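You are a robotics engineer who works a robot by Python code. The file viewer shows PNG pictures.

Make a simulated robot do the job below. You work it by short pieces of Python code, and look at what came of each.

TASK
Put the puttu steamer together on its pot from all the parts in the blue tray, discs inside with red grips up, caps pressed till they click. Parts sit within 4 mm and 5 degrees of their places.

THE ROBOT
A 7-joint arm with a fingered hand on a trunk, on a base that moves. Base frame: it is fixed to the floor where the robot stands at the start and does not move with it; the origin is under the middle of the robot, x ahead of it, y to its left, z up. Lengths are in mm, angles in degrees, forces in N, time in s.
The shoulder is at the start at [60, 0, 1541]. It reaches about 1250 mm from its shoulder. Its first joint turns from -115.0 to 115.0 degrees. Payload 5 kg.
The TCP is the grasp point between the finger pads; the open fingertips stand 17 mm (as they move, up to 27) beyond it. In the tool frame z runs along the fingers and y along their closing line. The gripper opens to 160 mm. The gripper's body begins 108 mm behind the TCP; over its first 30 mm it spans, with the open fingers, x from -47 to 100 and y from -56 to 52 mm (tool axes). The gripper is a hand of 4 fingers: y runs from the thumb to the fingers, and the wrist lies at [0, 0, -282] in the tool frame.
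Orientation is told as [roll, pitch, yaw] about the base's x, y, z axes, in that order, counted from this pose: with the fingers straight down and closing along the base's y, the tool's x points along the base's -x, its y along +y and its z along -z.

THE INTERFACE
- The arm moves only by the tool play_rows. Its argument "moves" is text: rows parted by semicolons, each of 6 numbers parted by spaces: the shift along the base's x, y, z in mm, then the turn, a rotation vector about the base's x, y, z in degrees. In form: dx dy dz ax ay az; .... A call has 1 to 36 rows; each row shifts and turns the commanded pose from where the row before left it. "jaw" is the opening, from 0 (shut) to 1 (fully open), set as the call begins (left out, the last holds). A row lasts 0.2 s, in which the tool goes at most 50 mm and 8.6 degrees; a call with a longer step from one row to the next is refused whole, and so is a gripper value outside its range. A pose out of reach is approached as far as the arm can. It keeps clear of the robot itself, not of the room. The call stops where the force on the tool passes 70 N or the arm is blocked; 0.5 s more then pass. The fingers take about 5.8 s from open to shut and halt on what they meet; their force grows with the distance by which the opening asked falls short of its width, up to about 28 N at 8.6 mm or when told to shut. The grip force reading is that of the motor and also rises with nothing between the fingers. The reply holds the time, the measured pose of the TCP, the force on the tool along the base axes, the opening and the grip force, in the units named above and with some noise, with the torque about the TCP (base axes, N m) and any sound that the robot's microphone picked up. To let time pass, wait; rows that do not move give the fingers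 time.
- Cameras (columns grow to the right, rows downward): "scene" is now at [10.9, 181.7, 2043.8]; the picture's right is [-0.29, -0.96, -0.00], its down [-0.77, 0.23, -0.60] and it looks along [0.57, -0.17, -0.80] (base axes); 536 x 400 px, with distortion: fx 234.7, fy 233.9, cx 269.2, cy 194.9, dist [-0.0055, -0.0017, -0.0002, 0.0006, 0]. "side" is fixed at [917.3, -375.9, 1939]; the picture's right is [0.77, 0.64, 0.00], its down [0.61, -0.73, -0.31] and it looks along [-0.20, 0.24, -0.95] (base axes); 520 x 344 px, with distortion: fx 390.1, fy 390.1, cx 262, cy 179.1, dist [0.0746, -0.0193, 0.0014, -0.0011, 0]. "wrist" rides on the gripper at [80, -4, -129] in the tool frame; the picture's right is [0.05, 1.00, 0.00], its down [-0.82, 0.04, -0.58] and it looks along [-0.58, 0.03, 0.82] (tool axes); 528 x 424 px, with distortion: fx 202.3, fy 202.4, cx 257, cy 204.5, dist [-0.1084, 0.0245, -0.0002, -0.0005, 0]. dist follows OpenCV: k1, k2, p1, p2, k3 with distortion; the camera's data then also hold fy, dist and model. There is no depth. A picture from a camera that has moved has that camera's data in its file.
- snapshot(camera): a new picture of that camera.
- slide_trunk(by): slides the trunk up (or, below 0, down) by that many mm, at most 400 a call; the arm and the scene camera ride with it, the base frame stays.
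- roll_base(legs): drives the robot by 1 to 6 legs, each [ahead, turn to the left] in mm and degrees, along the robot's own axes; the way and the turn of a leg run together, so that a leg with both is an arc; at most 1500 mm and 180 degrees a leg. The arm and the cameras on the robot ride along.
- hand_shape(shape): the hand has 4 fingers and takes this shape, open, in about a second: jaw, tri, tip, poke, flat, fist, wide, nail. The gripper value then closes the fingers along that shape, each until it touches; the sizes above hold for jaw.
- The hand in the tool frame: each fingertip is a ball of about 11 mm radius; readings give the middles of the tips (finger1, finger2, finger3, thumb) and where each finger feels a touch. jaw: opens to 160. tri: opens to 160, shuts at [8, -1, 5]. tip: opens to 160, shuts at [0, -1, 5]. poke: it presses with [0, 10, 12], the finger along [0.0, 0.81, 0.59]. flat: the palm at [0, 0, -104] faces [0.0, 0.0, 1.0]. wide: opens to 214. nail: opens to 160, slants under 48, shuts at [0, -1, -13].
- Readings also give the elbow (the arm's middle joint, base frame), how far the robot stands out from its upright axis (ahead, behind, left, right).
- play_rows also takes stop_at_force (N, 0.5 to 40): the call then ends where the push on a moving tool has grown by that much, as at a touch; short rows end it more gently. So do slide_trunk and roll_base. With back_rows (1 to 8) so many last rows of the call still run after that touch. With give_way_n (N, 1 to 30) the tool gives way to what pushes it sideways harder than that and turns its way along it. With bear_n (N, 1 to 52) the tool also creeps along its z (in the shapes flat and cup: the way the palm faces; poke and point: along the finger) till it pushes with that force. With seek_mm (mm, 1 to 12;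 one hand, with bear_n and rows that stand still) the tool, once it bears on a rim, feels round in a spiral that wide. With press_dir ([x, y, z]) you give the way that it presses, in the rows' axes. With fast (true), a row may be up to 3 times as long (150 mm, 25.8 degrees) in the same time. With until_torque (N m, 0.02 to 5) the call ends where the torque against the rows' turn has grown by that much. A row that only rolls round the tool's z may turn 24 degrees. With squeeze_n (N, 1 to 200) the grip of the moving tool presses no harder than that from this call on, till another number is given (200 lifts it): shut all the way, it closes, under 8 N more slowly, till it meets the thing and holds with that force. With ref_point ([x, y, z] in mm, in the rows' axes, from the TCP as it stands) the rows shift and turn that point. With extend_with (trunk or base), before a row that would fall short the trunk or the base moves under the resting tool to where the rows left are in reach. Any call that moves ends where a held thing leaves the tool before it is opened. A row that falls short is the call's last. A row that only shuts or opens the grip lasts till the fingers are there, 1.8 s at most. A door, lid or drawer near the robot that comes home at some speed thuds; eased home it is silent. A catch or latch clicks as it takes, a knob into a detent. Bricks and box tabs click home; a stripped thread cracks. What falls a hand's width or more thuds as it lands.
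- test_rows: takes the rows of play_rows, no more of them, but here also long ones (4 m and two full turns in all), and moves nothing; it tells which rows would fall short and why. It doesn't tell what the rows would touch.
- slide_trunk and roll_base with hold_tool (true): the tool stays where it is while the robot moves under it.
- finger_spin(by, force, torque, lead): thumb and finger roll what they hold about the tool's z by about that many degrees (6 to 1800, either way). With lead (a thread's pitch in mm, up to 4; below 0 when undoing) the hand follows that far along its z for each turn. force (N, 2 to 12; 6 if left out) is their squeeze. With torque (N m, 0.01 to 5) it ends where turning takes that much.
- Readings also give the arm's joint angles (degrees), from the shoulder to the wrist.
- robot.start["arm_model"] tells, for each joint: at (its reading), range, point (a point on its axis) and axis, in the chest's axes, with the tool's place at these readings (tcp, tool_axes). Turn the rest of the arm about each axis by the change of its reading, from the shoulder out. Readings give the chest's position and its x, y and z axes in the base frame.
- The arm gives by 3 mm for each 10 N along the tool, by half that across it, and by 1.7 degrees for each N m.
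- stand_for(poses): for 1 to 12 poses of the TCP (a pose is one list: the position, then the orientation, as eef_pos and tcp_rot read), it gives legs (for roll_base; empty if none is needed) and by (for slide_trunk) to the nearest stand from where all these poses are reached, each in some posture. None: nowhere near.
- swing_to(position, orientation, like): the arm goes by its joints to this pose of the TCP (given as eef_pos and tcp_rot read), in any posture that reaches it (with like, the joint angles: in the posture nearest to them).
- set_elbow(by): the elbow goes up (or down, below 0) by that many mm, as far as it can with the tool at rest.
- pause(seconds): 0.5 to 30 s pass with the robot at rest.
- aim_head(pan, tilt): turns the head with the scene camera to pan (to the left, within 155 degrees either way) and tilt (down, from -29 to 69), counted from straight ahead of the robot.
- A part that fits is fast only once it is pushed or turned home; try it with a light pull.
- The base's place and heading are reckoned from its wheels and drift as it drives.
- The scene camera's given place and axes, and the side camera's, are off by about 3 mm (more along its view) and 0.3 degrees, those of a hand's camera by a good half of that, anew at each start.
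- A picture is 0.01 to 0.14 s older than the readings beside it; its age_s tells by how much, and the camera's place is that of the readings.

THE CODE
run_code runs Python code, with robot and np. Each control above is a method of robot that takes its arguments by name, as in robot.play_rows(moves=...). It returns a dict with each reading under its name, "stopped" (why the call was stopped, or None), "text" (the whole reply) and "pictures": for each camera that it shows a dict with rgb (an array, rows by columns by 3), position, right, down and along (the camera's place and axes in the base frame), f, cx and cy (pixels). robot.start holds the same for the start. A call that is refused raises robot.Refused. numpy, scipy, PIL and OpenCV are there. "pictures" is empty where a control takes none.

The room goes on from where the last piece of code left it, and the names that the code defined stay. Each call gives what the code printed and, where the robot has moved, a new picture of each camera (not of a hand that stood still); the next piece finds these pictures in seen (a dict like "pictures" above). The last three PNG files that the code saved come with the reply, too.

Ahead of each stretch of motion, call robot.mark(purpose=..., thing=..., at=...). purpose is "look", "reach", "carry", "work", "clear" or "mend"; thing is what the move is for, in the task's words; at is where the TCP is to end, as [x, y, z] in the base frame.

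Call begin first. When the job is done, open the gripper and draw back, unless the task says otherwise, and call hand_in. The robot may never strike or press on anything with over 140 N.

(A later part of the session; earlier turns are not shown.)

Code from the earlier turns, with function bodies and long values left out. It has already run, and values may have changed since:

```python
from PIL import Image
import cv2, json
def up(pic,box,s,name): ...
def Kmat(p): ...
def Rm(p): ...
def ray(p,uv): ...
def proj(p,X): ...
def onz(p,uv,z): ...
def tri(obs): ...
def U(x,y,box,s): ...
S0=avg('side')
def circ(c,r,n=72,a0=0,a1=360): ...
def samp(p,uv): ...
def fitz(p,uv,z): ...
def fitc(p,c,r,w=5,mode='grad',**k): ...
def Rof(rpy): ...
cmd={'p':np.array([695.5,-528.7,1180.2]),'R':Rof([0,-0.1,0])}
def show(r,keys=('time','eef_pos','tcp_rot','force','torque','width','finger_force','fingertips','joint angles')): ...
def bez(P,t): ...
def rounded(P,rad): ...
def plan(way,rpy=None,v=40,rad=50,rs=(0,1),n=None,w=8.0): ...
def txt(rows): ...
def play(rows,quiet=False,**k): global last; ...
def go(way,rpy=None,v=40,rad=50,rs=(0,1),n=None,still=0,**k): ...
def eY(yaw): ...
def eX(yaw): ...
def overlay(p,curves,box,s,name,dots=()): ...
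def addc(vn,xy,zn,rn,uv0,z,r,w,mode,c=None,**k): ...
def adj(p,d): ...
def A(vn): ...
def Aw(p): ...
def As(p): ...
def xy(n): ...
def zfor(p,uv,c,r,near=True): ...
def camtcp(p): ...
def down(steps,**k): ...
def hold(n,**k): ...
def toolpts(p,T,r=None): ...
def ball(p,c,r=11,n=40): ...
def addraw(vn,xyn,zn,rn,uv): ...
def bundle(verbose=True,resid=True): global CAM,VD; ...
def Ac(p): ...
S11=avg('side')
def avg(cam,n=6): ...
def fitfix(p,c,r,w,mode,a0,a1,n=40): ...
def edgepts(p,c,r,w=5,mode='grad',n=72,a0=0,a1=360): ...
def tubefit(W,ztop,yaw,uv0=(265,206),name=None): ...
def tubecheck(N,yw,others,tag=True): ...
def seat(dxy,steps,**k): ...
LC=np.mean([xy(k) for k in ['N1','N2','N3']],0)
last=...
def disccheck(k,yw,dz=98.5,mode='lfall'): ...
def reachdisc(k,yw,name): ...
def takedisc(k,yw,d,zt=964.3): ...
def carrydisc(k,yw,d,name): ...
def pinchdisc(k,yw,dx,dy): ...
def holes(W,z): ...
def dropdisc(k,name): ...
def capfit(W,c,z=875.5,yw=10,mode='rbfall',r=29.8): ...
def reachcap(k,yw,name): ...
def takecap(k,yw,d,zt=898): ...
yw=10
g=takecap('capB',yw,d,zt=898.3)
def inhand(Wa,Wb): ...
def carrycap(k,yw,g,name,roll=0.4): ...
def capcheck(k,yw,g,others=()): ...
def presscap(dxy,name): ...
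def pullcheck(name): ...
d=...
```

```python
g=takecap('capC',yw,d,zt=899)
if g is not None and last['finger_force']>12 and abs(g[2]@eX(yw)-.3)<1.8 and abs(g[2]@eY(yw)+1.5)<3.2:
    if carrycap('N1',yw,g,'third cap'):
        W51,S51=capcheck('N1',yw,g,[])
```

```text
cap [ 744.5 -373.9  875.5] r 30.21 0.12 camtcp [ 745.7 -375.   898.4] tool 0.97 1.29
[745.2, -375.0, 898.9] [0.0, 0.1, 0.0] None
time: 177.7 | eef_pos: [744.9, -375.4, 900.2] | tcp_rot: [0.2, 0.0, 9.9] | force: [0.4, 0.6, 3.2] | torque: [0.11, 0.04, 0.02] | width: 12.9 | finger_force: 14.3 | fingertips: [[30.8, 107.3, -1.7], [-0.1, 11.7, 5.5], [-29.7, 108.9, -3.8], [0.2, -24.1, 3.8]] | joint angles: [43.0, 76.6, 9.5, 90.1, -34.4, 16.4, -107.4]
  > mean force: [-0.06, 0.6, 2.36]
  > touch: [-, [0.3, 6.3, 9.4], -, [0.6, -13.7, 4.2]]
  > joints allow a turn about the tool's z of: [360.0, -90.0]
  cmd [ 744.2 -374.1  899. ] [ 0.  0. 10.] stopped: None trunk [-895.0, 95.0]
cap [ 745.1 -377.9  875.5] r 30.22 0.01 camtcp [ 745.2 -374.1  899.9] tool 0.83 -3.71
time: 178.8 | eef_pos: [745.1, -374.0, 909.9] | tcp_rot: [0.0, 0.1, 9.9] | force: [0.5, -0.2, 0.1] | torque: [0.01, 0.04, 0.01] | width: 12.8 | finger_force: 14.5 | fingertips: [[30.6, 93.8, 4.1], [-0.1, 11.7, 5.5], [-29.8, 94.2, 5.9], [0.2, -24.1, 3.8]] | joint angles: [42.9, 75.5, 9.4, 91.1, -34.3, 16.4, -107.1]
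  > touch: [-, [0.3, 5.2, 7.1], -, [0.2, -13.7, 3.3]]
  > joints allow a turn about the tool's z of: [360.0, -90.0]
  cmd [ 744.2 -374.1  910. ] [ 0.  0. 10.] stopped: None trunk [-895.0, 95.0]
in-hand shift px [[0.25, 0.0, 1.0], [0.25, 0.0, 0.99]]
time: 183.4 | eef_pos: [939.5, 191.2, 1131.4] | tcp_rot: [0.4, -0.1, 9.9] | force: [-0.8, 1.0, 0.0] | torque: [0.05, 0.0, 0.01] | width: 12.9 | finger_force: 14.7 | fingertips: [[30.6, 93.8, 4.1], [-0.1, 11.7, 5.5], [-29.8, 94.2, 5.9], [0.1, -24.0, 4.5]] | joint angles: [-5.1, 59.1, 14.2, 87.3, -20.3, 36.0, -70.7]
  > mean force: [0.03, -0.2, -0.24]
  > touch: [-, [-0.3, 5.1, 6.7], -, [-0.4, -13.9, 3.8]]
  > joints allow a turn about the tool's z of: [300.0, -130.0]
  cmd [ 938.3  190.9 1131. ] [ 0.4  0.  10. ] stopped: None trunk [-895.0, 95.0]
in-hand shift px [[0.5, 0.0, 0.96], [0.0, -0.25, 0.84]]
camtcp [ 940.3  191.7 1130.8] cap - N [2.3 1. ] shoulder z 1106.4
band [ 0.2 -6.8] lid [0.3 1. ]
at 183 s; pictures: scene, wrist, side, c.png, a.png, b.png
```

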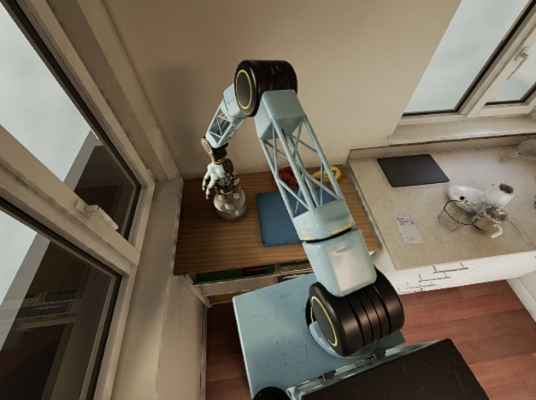

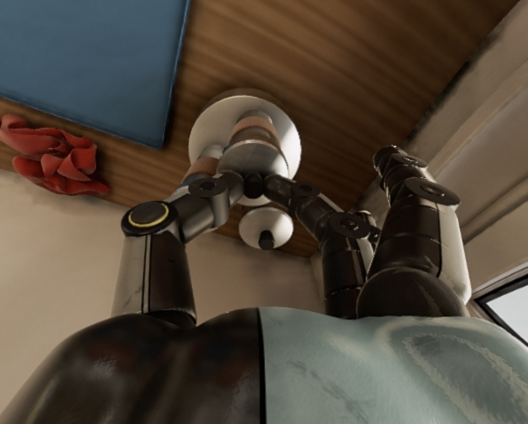

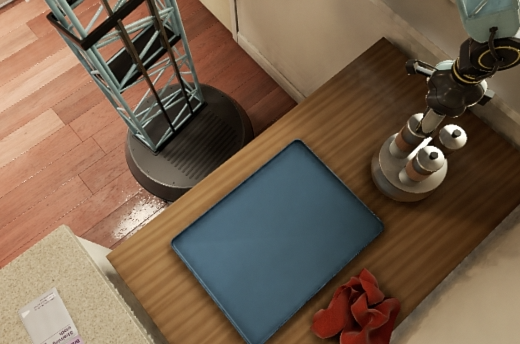

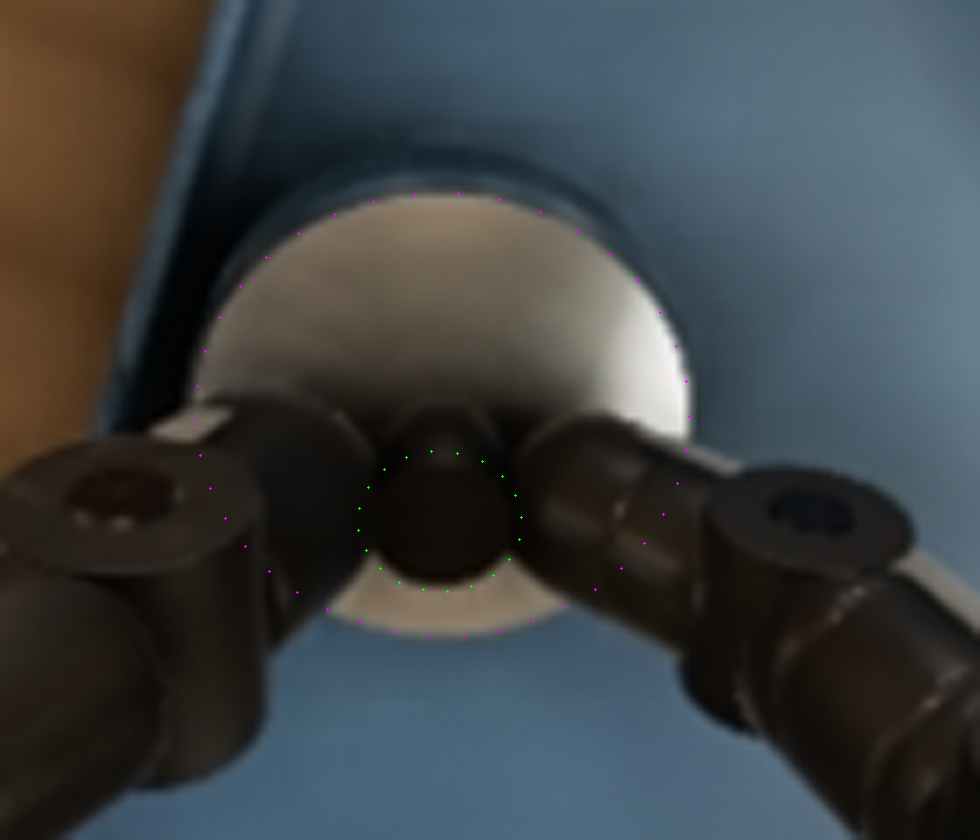

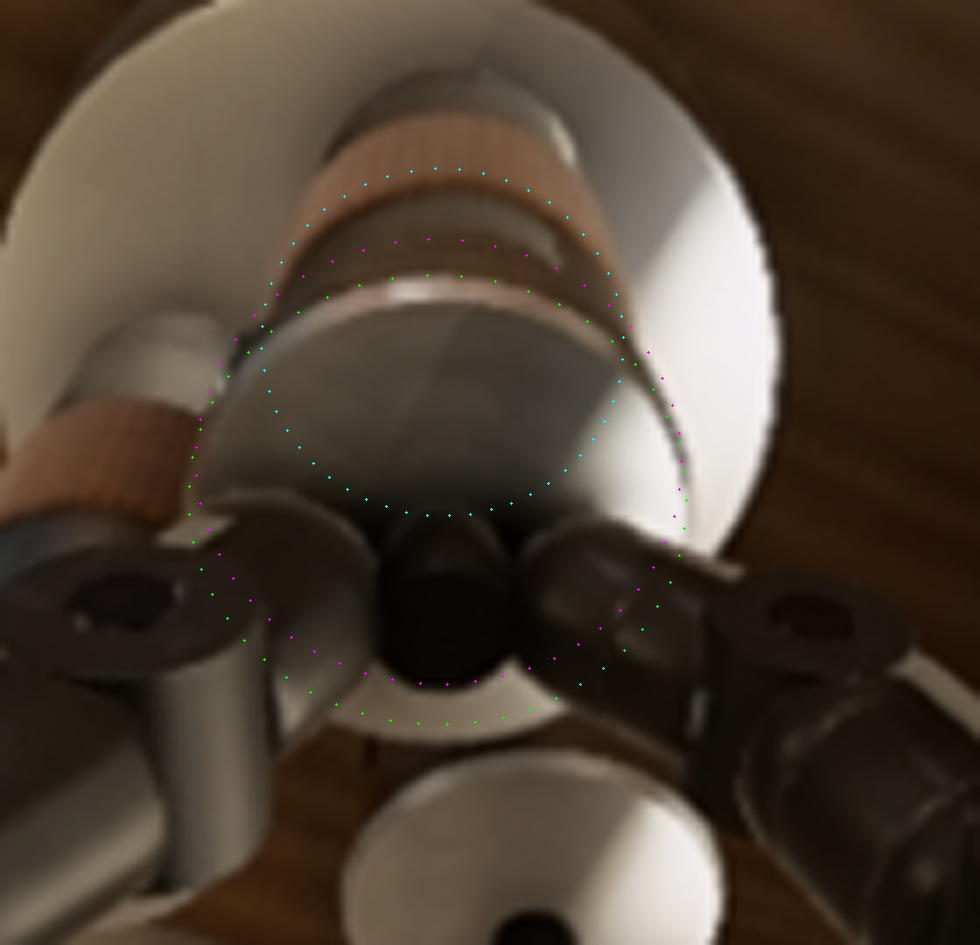

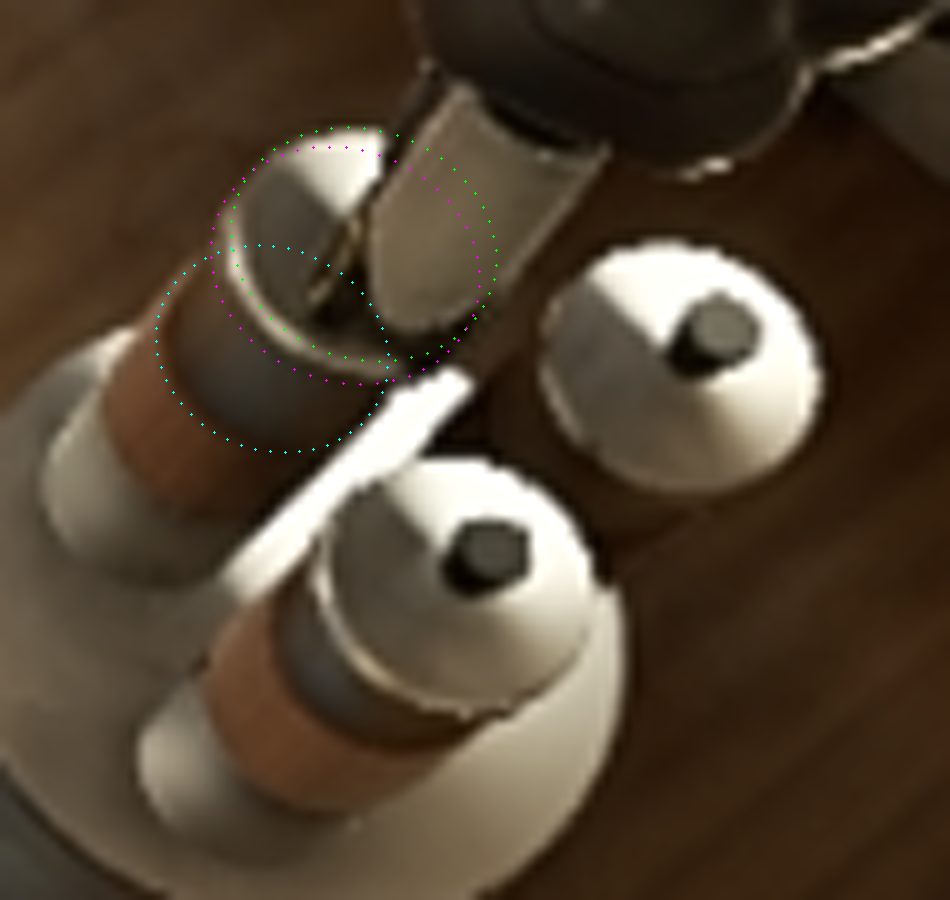

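```python
print(fitfix(Aw(W51),[*(xy('N1')+[2,1.5]),1049],28.1,3,'hrise',135,245)[0][:2]-xy('N1'))
robot.mark(purpose='work',thing='third cap',at=[float(cmd['p'][0]-1),float(cmd['p'][1]),1115])
r=seat([-1.0,-.1],[3,3,2.5]+[1.5]*13,stop_at_force=11)
W52,S52=capcheck('N1',yw,g,[])
```

```text
[3.5 1.7]
time: 186.7 | eef_pos: [938.8, 192.4, 1114.2] | tcp_rot: [0.7, -0.3, 9.9] | force: [-0.8, -0.6, 2.6] | torque: [0.09, 0.05, 0.0] | width: 13.4 | finger_force: 14.7 | fingertips: [[30.6, 93.8, 4.1], [-0.1, 11.7, 5.5], [-29.8, 94.2, 5.9], [-0.3, -23.9, 4.7]] | joint angles: [-4.9, 60.4, 14.2, 87.1, -20.5, 34.7, -70.8]
  > touch: [-, [0.2, 5.2, 9.5], -, [0.4, -14.1, 5.1]]
  > joints allow a turn about the tool's z of: [300.0, -130.0]
  > heard: snap
  > stopped in row 14: the force on the tool changed by as much as was asked; the commanded pose now lies on the row's line, as far along as the tool got
  cmd [ 937.3  190.8 1114.2] [ 0.4  0.  10. ] stopped: stopped in row 14: the force on the tool changed by as much as was asked; the commanded pose now lies on the row's line, as far along as the tool got trunk [-895.0, 95.0]
in-hand shift px [[0.25, 0.0, 0.96], [0.0, 0.0, 0.89]]
camtcp [ 939.   189.6 1115.3] cap - N [ 1.  -1.1] shoulder z 1090.9
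band [ 2.6 -0.3] lid [ 0.8 -2. ]
at 187 s; pictures: scene, wrist, side, a.png, b.png
```

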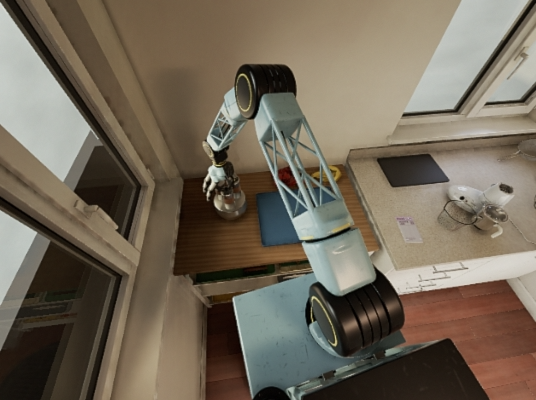

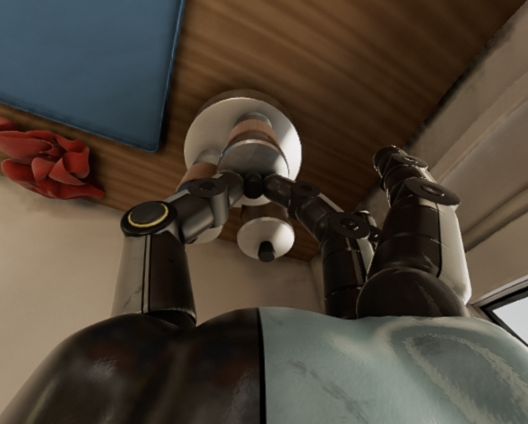

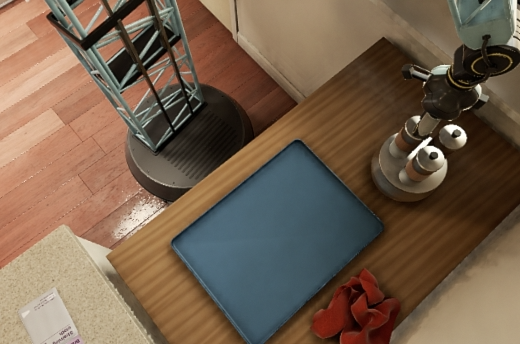

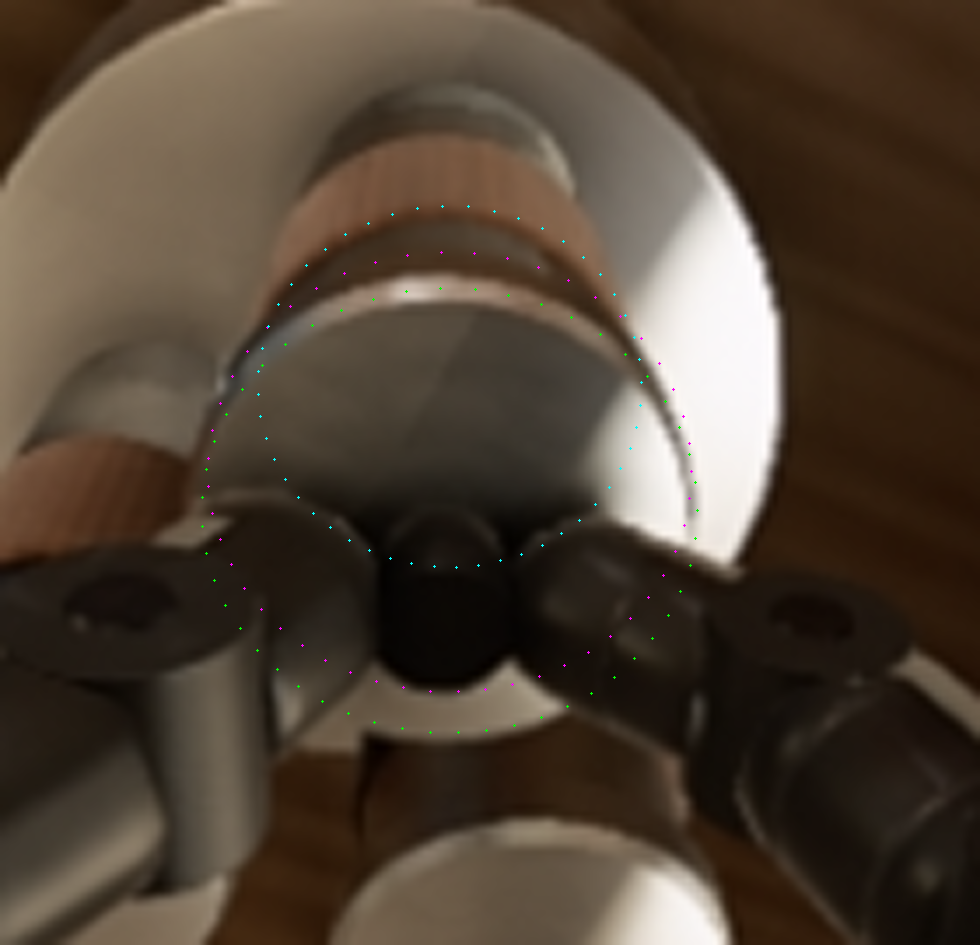

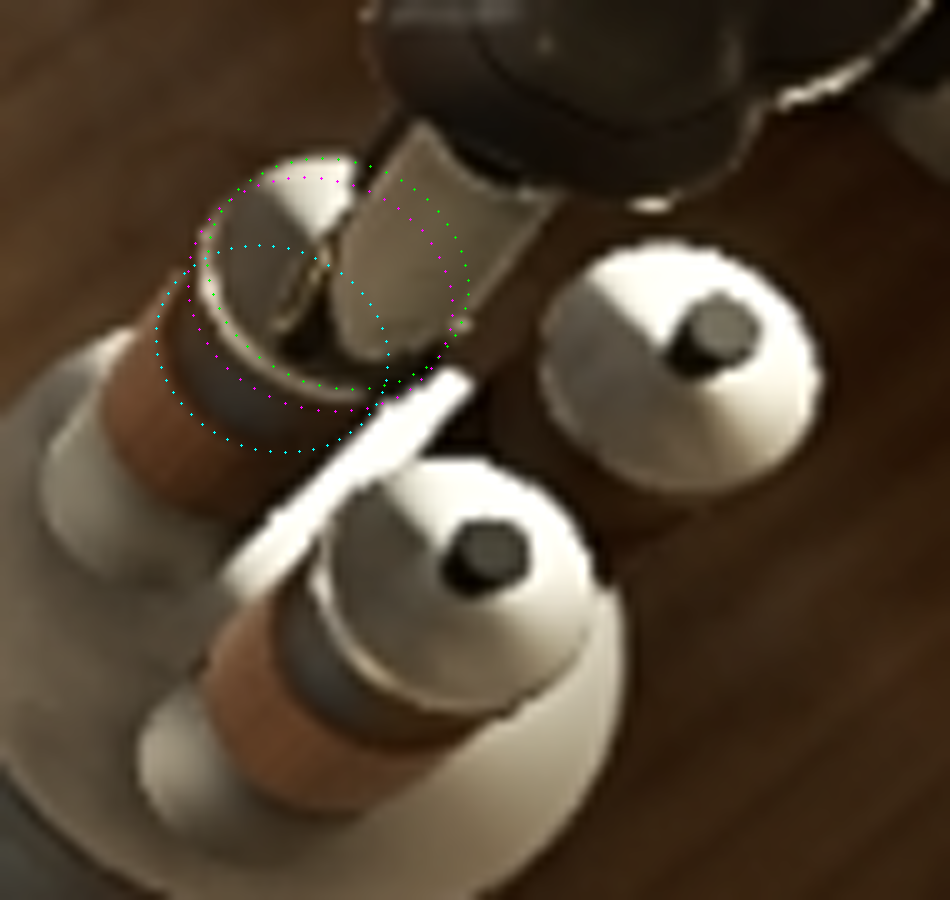

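```python
if pullcheck('third cap'):
    robot.mark(purpose='clear',thing='puttu steamer',at=[800,170,1230])
    r=go([[*cmd['p'][:2],1200],[800,170,1230]],[0,0,10],v=30,rad=50,jaw=90/160,still=1)
    W53=avg('wrist');S53=avg('side');C53=avg('scene')
    cs=[np.vstack([circ([*xy(k),z],q,40) for k in ['N1','N2','N3']]) for z,q in [(1090.5,30.2),(1111,9),(957.5,28.1)]]+[circ([*xy('pot'),956.3],89,70)]
    overlay(As(S53),cs,(360,105,480,210),9,'b.png');overlay(Aw(W53),cs,(200,130,330,260),8,'a.png')
    s=As(S53)
    for k in ['N1','N2','N3']: print(k,'knob',fitfix(s,[*xy(k),1111],9,3,'rise',0,180)[0][:2]-xy(k))
    print('lid-pot',fitc(As(S11),[*LC,956.3],89,3,'fall')[0][:2]-xy('pot'),'now',fitfix(s,[*LC,956.3],89,3,'fall',190,350)[0][:2]-xy('pot'))
    Image.fromarray(np.vstack([S0['rgb'],S53['rgb']])).resize((780,1032)).save('c.png')
```

```text
time: 187.7 | eef_pos: [937.6, 191.2, 1118.5] | tcp_rot: [0.6, -0.1, 9.9] | force: [-0.3, 0.8, -3.0] | torque: [0.08, 0.01, 0.02] | width: 13.3 | finger_force: 14.7 | fingertips: [[30.6, 93.8, 4.1], [-0.1, 11.7, 5.5], [-29.8, 94.2, 5.9], [-0.3, -23.9, 4.7]] | joint angles: [-5.1, 60.1, 14.1, 87.2, -20.5, 35.1, -70.6]
  > mean force: [0.03, 0.88, -1.83]
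  > touch: [-, [-0.6, 6.3, 8.8], -, [-0.1, -13.8, 3.6]]
  > joints allow a turn about the tool's z of: [300.0, -130.0]
  cmd [ 937.3  190.8 1119.2] [ 0.4  0.  10. ] stopped: None trunk [-895.0, 95.0]
time: 189.1 | eef_pos: [938.6, 191.1, 1116.2] | tcp_rot: [0.6, -0.1, 9.9] | force: [0.0, 0.0, 1.7] | torque: [0.11, 0.04, 0.04] | width: 13.4 | finger_force: 15.0 | fingertips: [[30.6, 93.8, 4.1], [-0.1, 11.7, 5.5], [-29.8, 94.2, 5.9], [-0.3, -23.9, 4.7]] | joint angles: [-5.1, 60.5, 14.1, 86.9, -20.5, 35.1, -70.7]
  > touch: [-, [0.3, 5.5, 9.4], -, [-0.4, -13.9, 4.3]]
  > joints allow a turn about the tool's z of: [300.0, -130.0]
  > stopped in row 5: the force on the tool changed by as much as was asked; the commanded pose now lies on the row's line, as far along as the tool got
  cmd [ 937.3  190.8 1116.2] [ 0.4  0.  10. ] stopped: stopped in row 5: the force on the tool changed by as much as was asked; the commanded pose now lies on the row's line, as far along as the tool got trunk [-895.0, 95.0]
time: 191.3 | eef_pos: [938.5, 191.4, 1115.3] | tcp_rot: [0.5, -0.2, 9.9] | force: [0.0, -0.2, -0.1] | torque: [-0.02, 0.01, 0.04] | width: 33.8 | finger_force: 0.0 | fingertips: [[29.9, 125.3, -14.7], [-0.1, 27.4, 7.1], [-30.3, 121.9, -12.6], [0.7, -29.7, 4.9]] | joint angles: [-5.3, 60.3, 13.9, 87.1, -20.6, 35.0, -70.5]
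  > joints allow a turn about the tool's z of: [300.0, -130.0]
  cmd [ 937.3  190.8 1117.2] [ 0.4  0.  10. ] stopped: None trunk [-895.0, 95.0]
time: 193.8 | eef_pos: [800.6, 169.9, 1227.4] | tcp_rot: [-0.1, -0.3, 9.8] | force: [0.0, 0.0, 0.2] | torque: [-0.03, -0.03, -0.03] | width: 88.6 | finger_force: 0.1 | fingertips: [[29.9, 125.3, -14.7], [0.3, 54.5, 6.0], [-30.2, 125.6, -15.2], [0.9, -56.4, 4.2]] | joint angles: [-4.3, 40.5, 14.9, 112.7, -20.4, 29.0, -66.2]
  > joints allow a turn about the tool's z of: [310.0, -140.0]
  cmd [ 800.  170. 1230.] [ 0.  0. 10.] stopped: None trunk [-895.0, 95.0]
N1 knob [ 0.2 -1.2]
N2 knob [ 0.1 -1.9]
N3 knob [ 0.1 -2.4]
lid-pot [-0.3  1.5] now [-0.1  1.2]
at 194 s; pictures: scene, wrist, side, b.png, a.png, c.png
```

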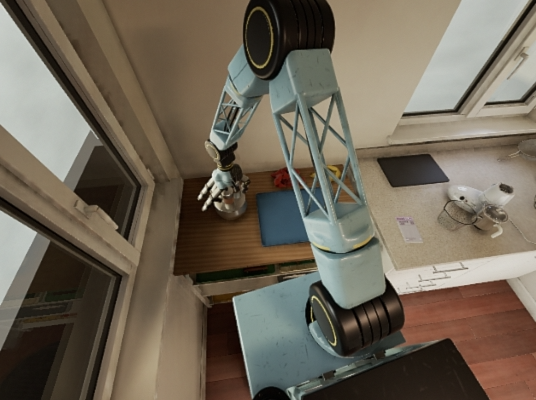

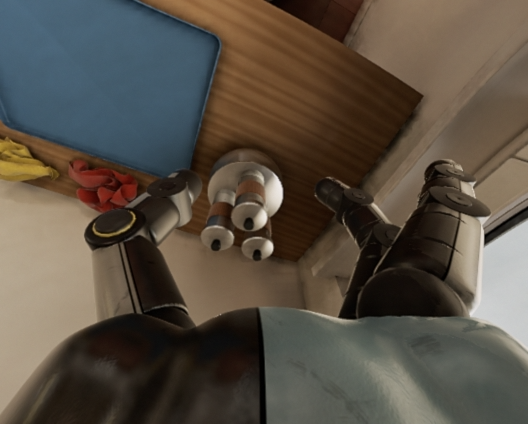

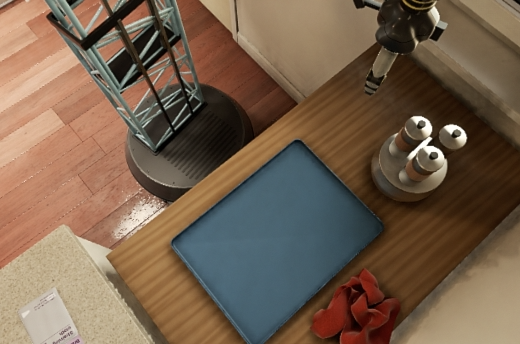

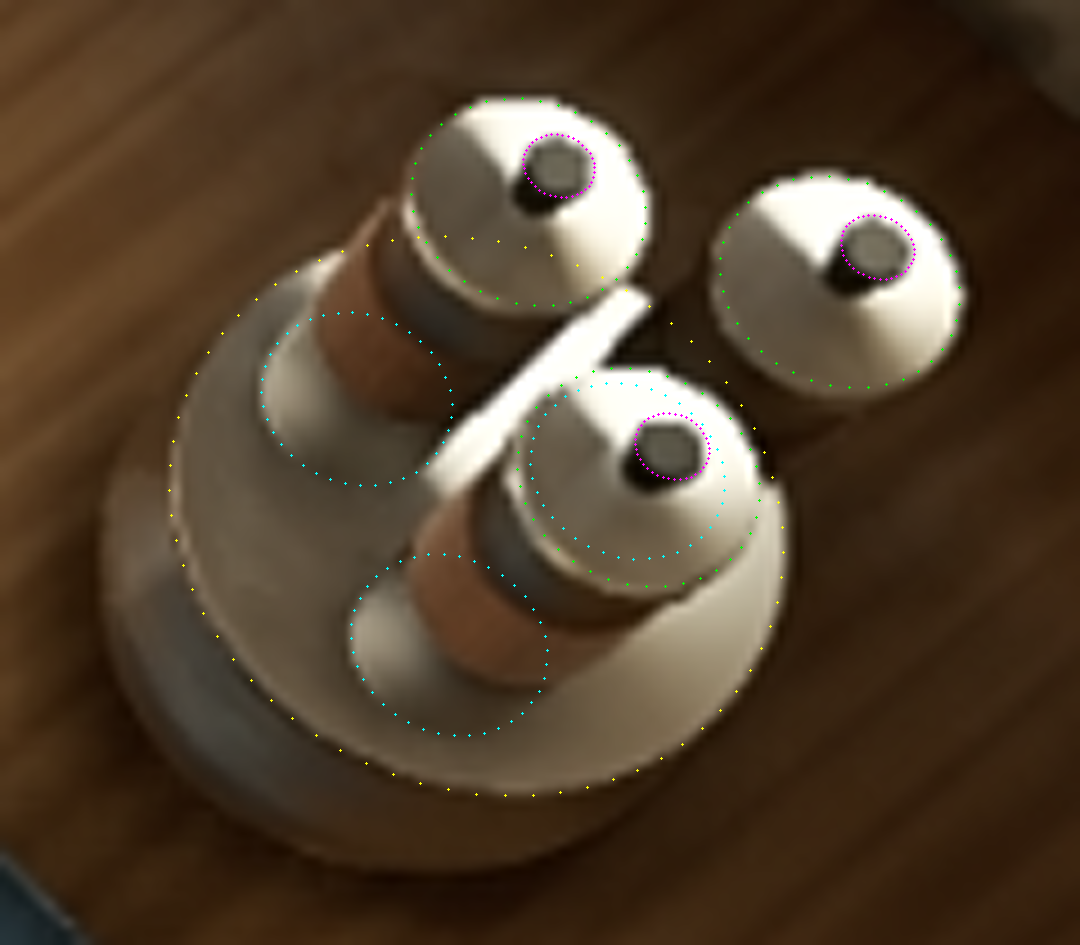

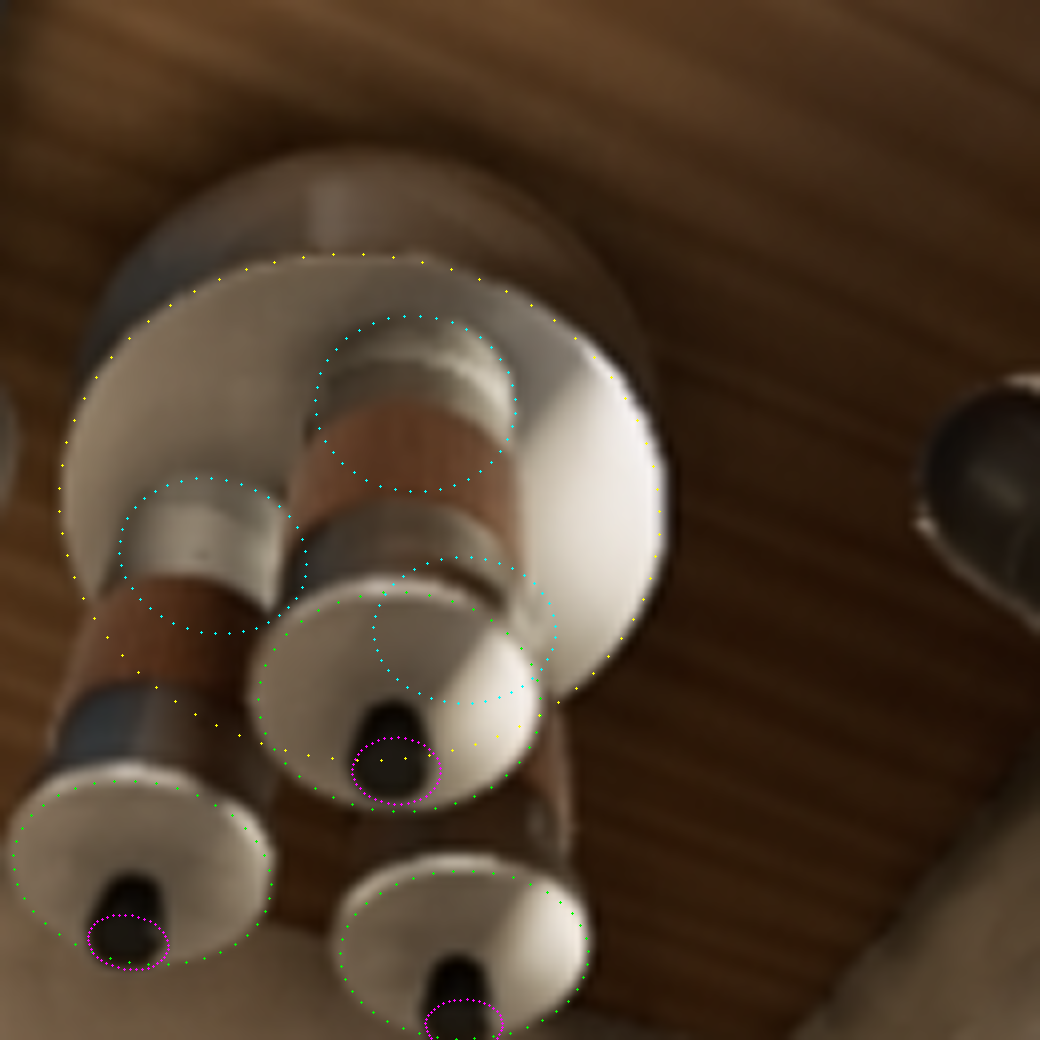

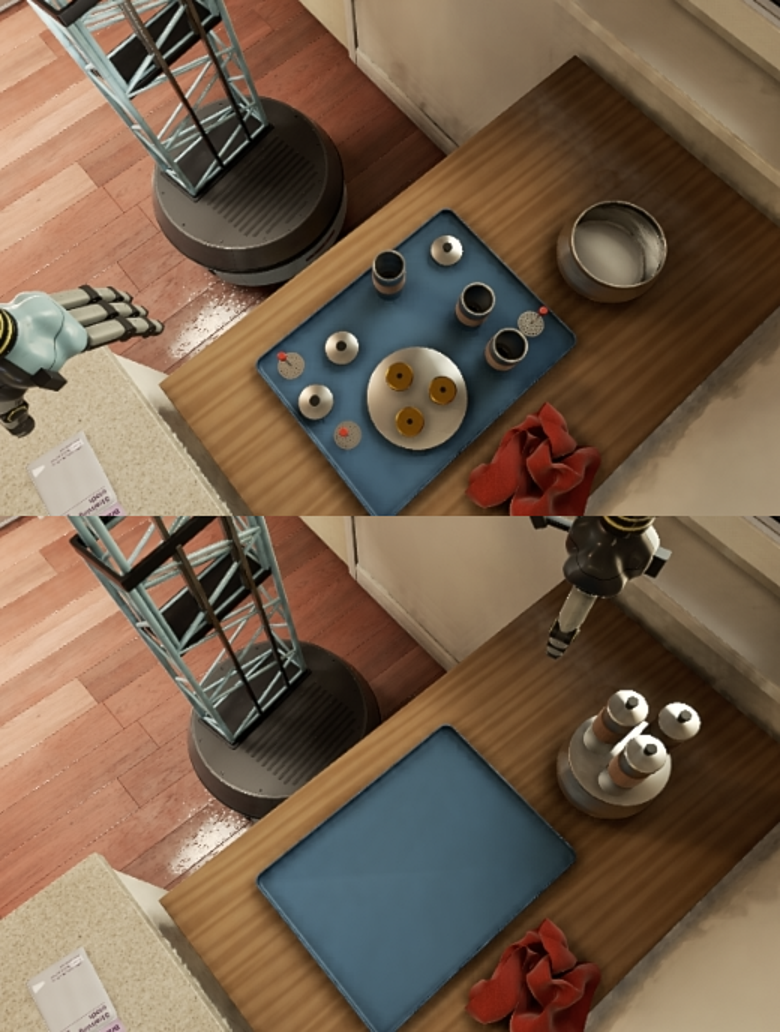

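Request:
hand_in()

```text
Handed in.
```

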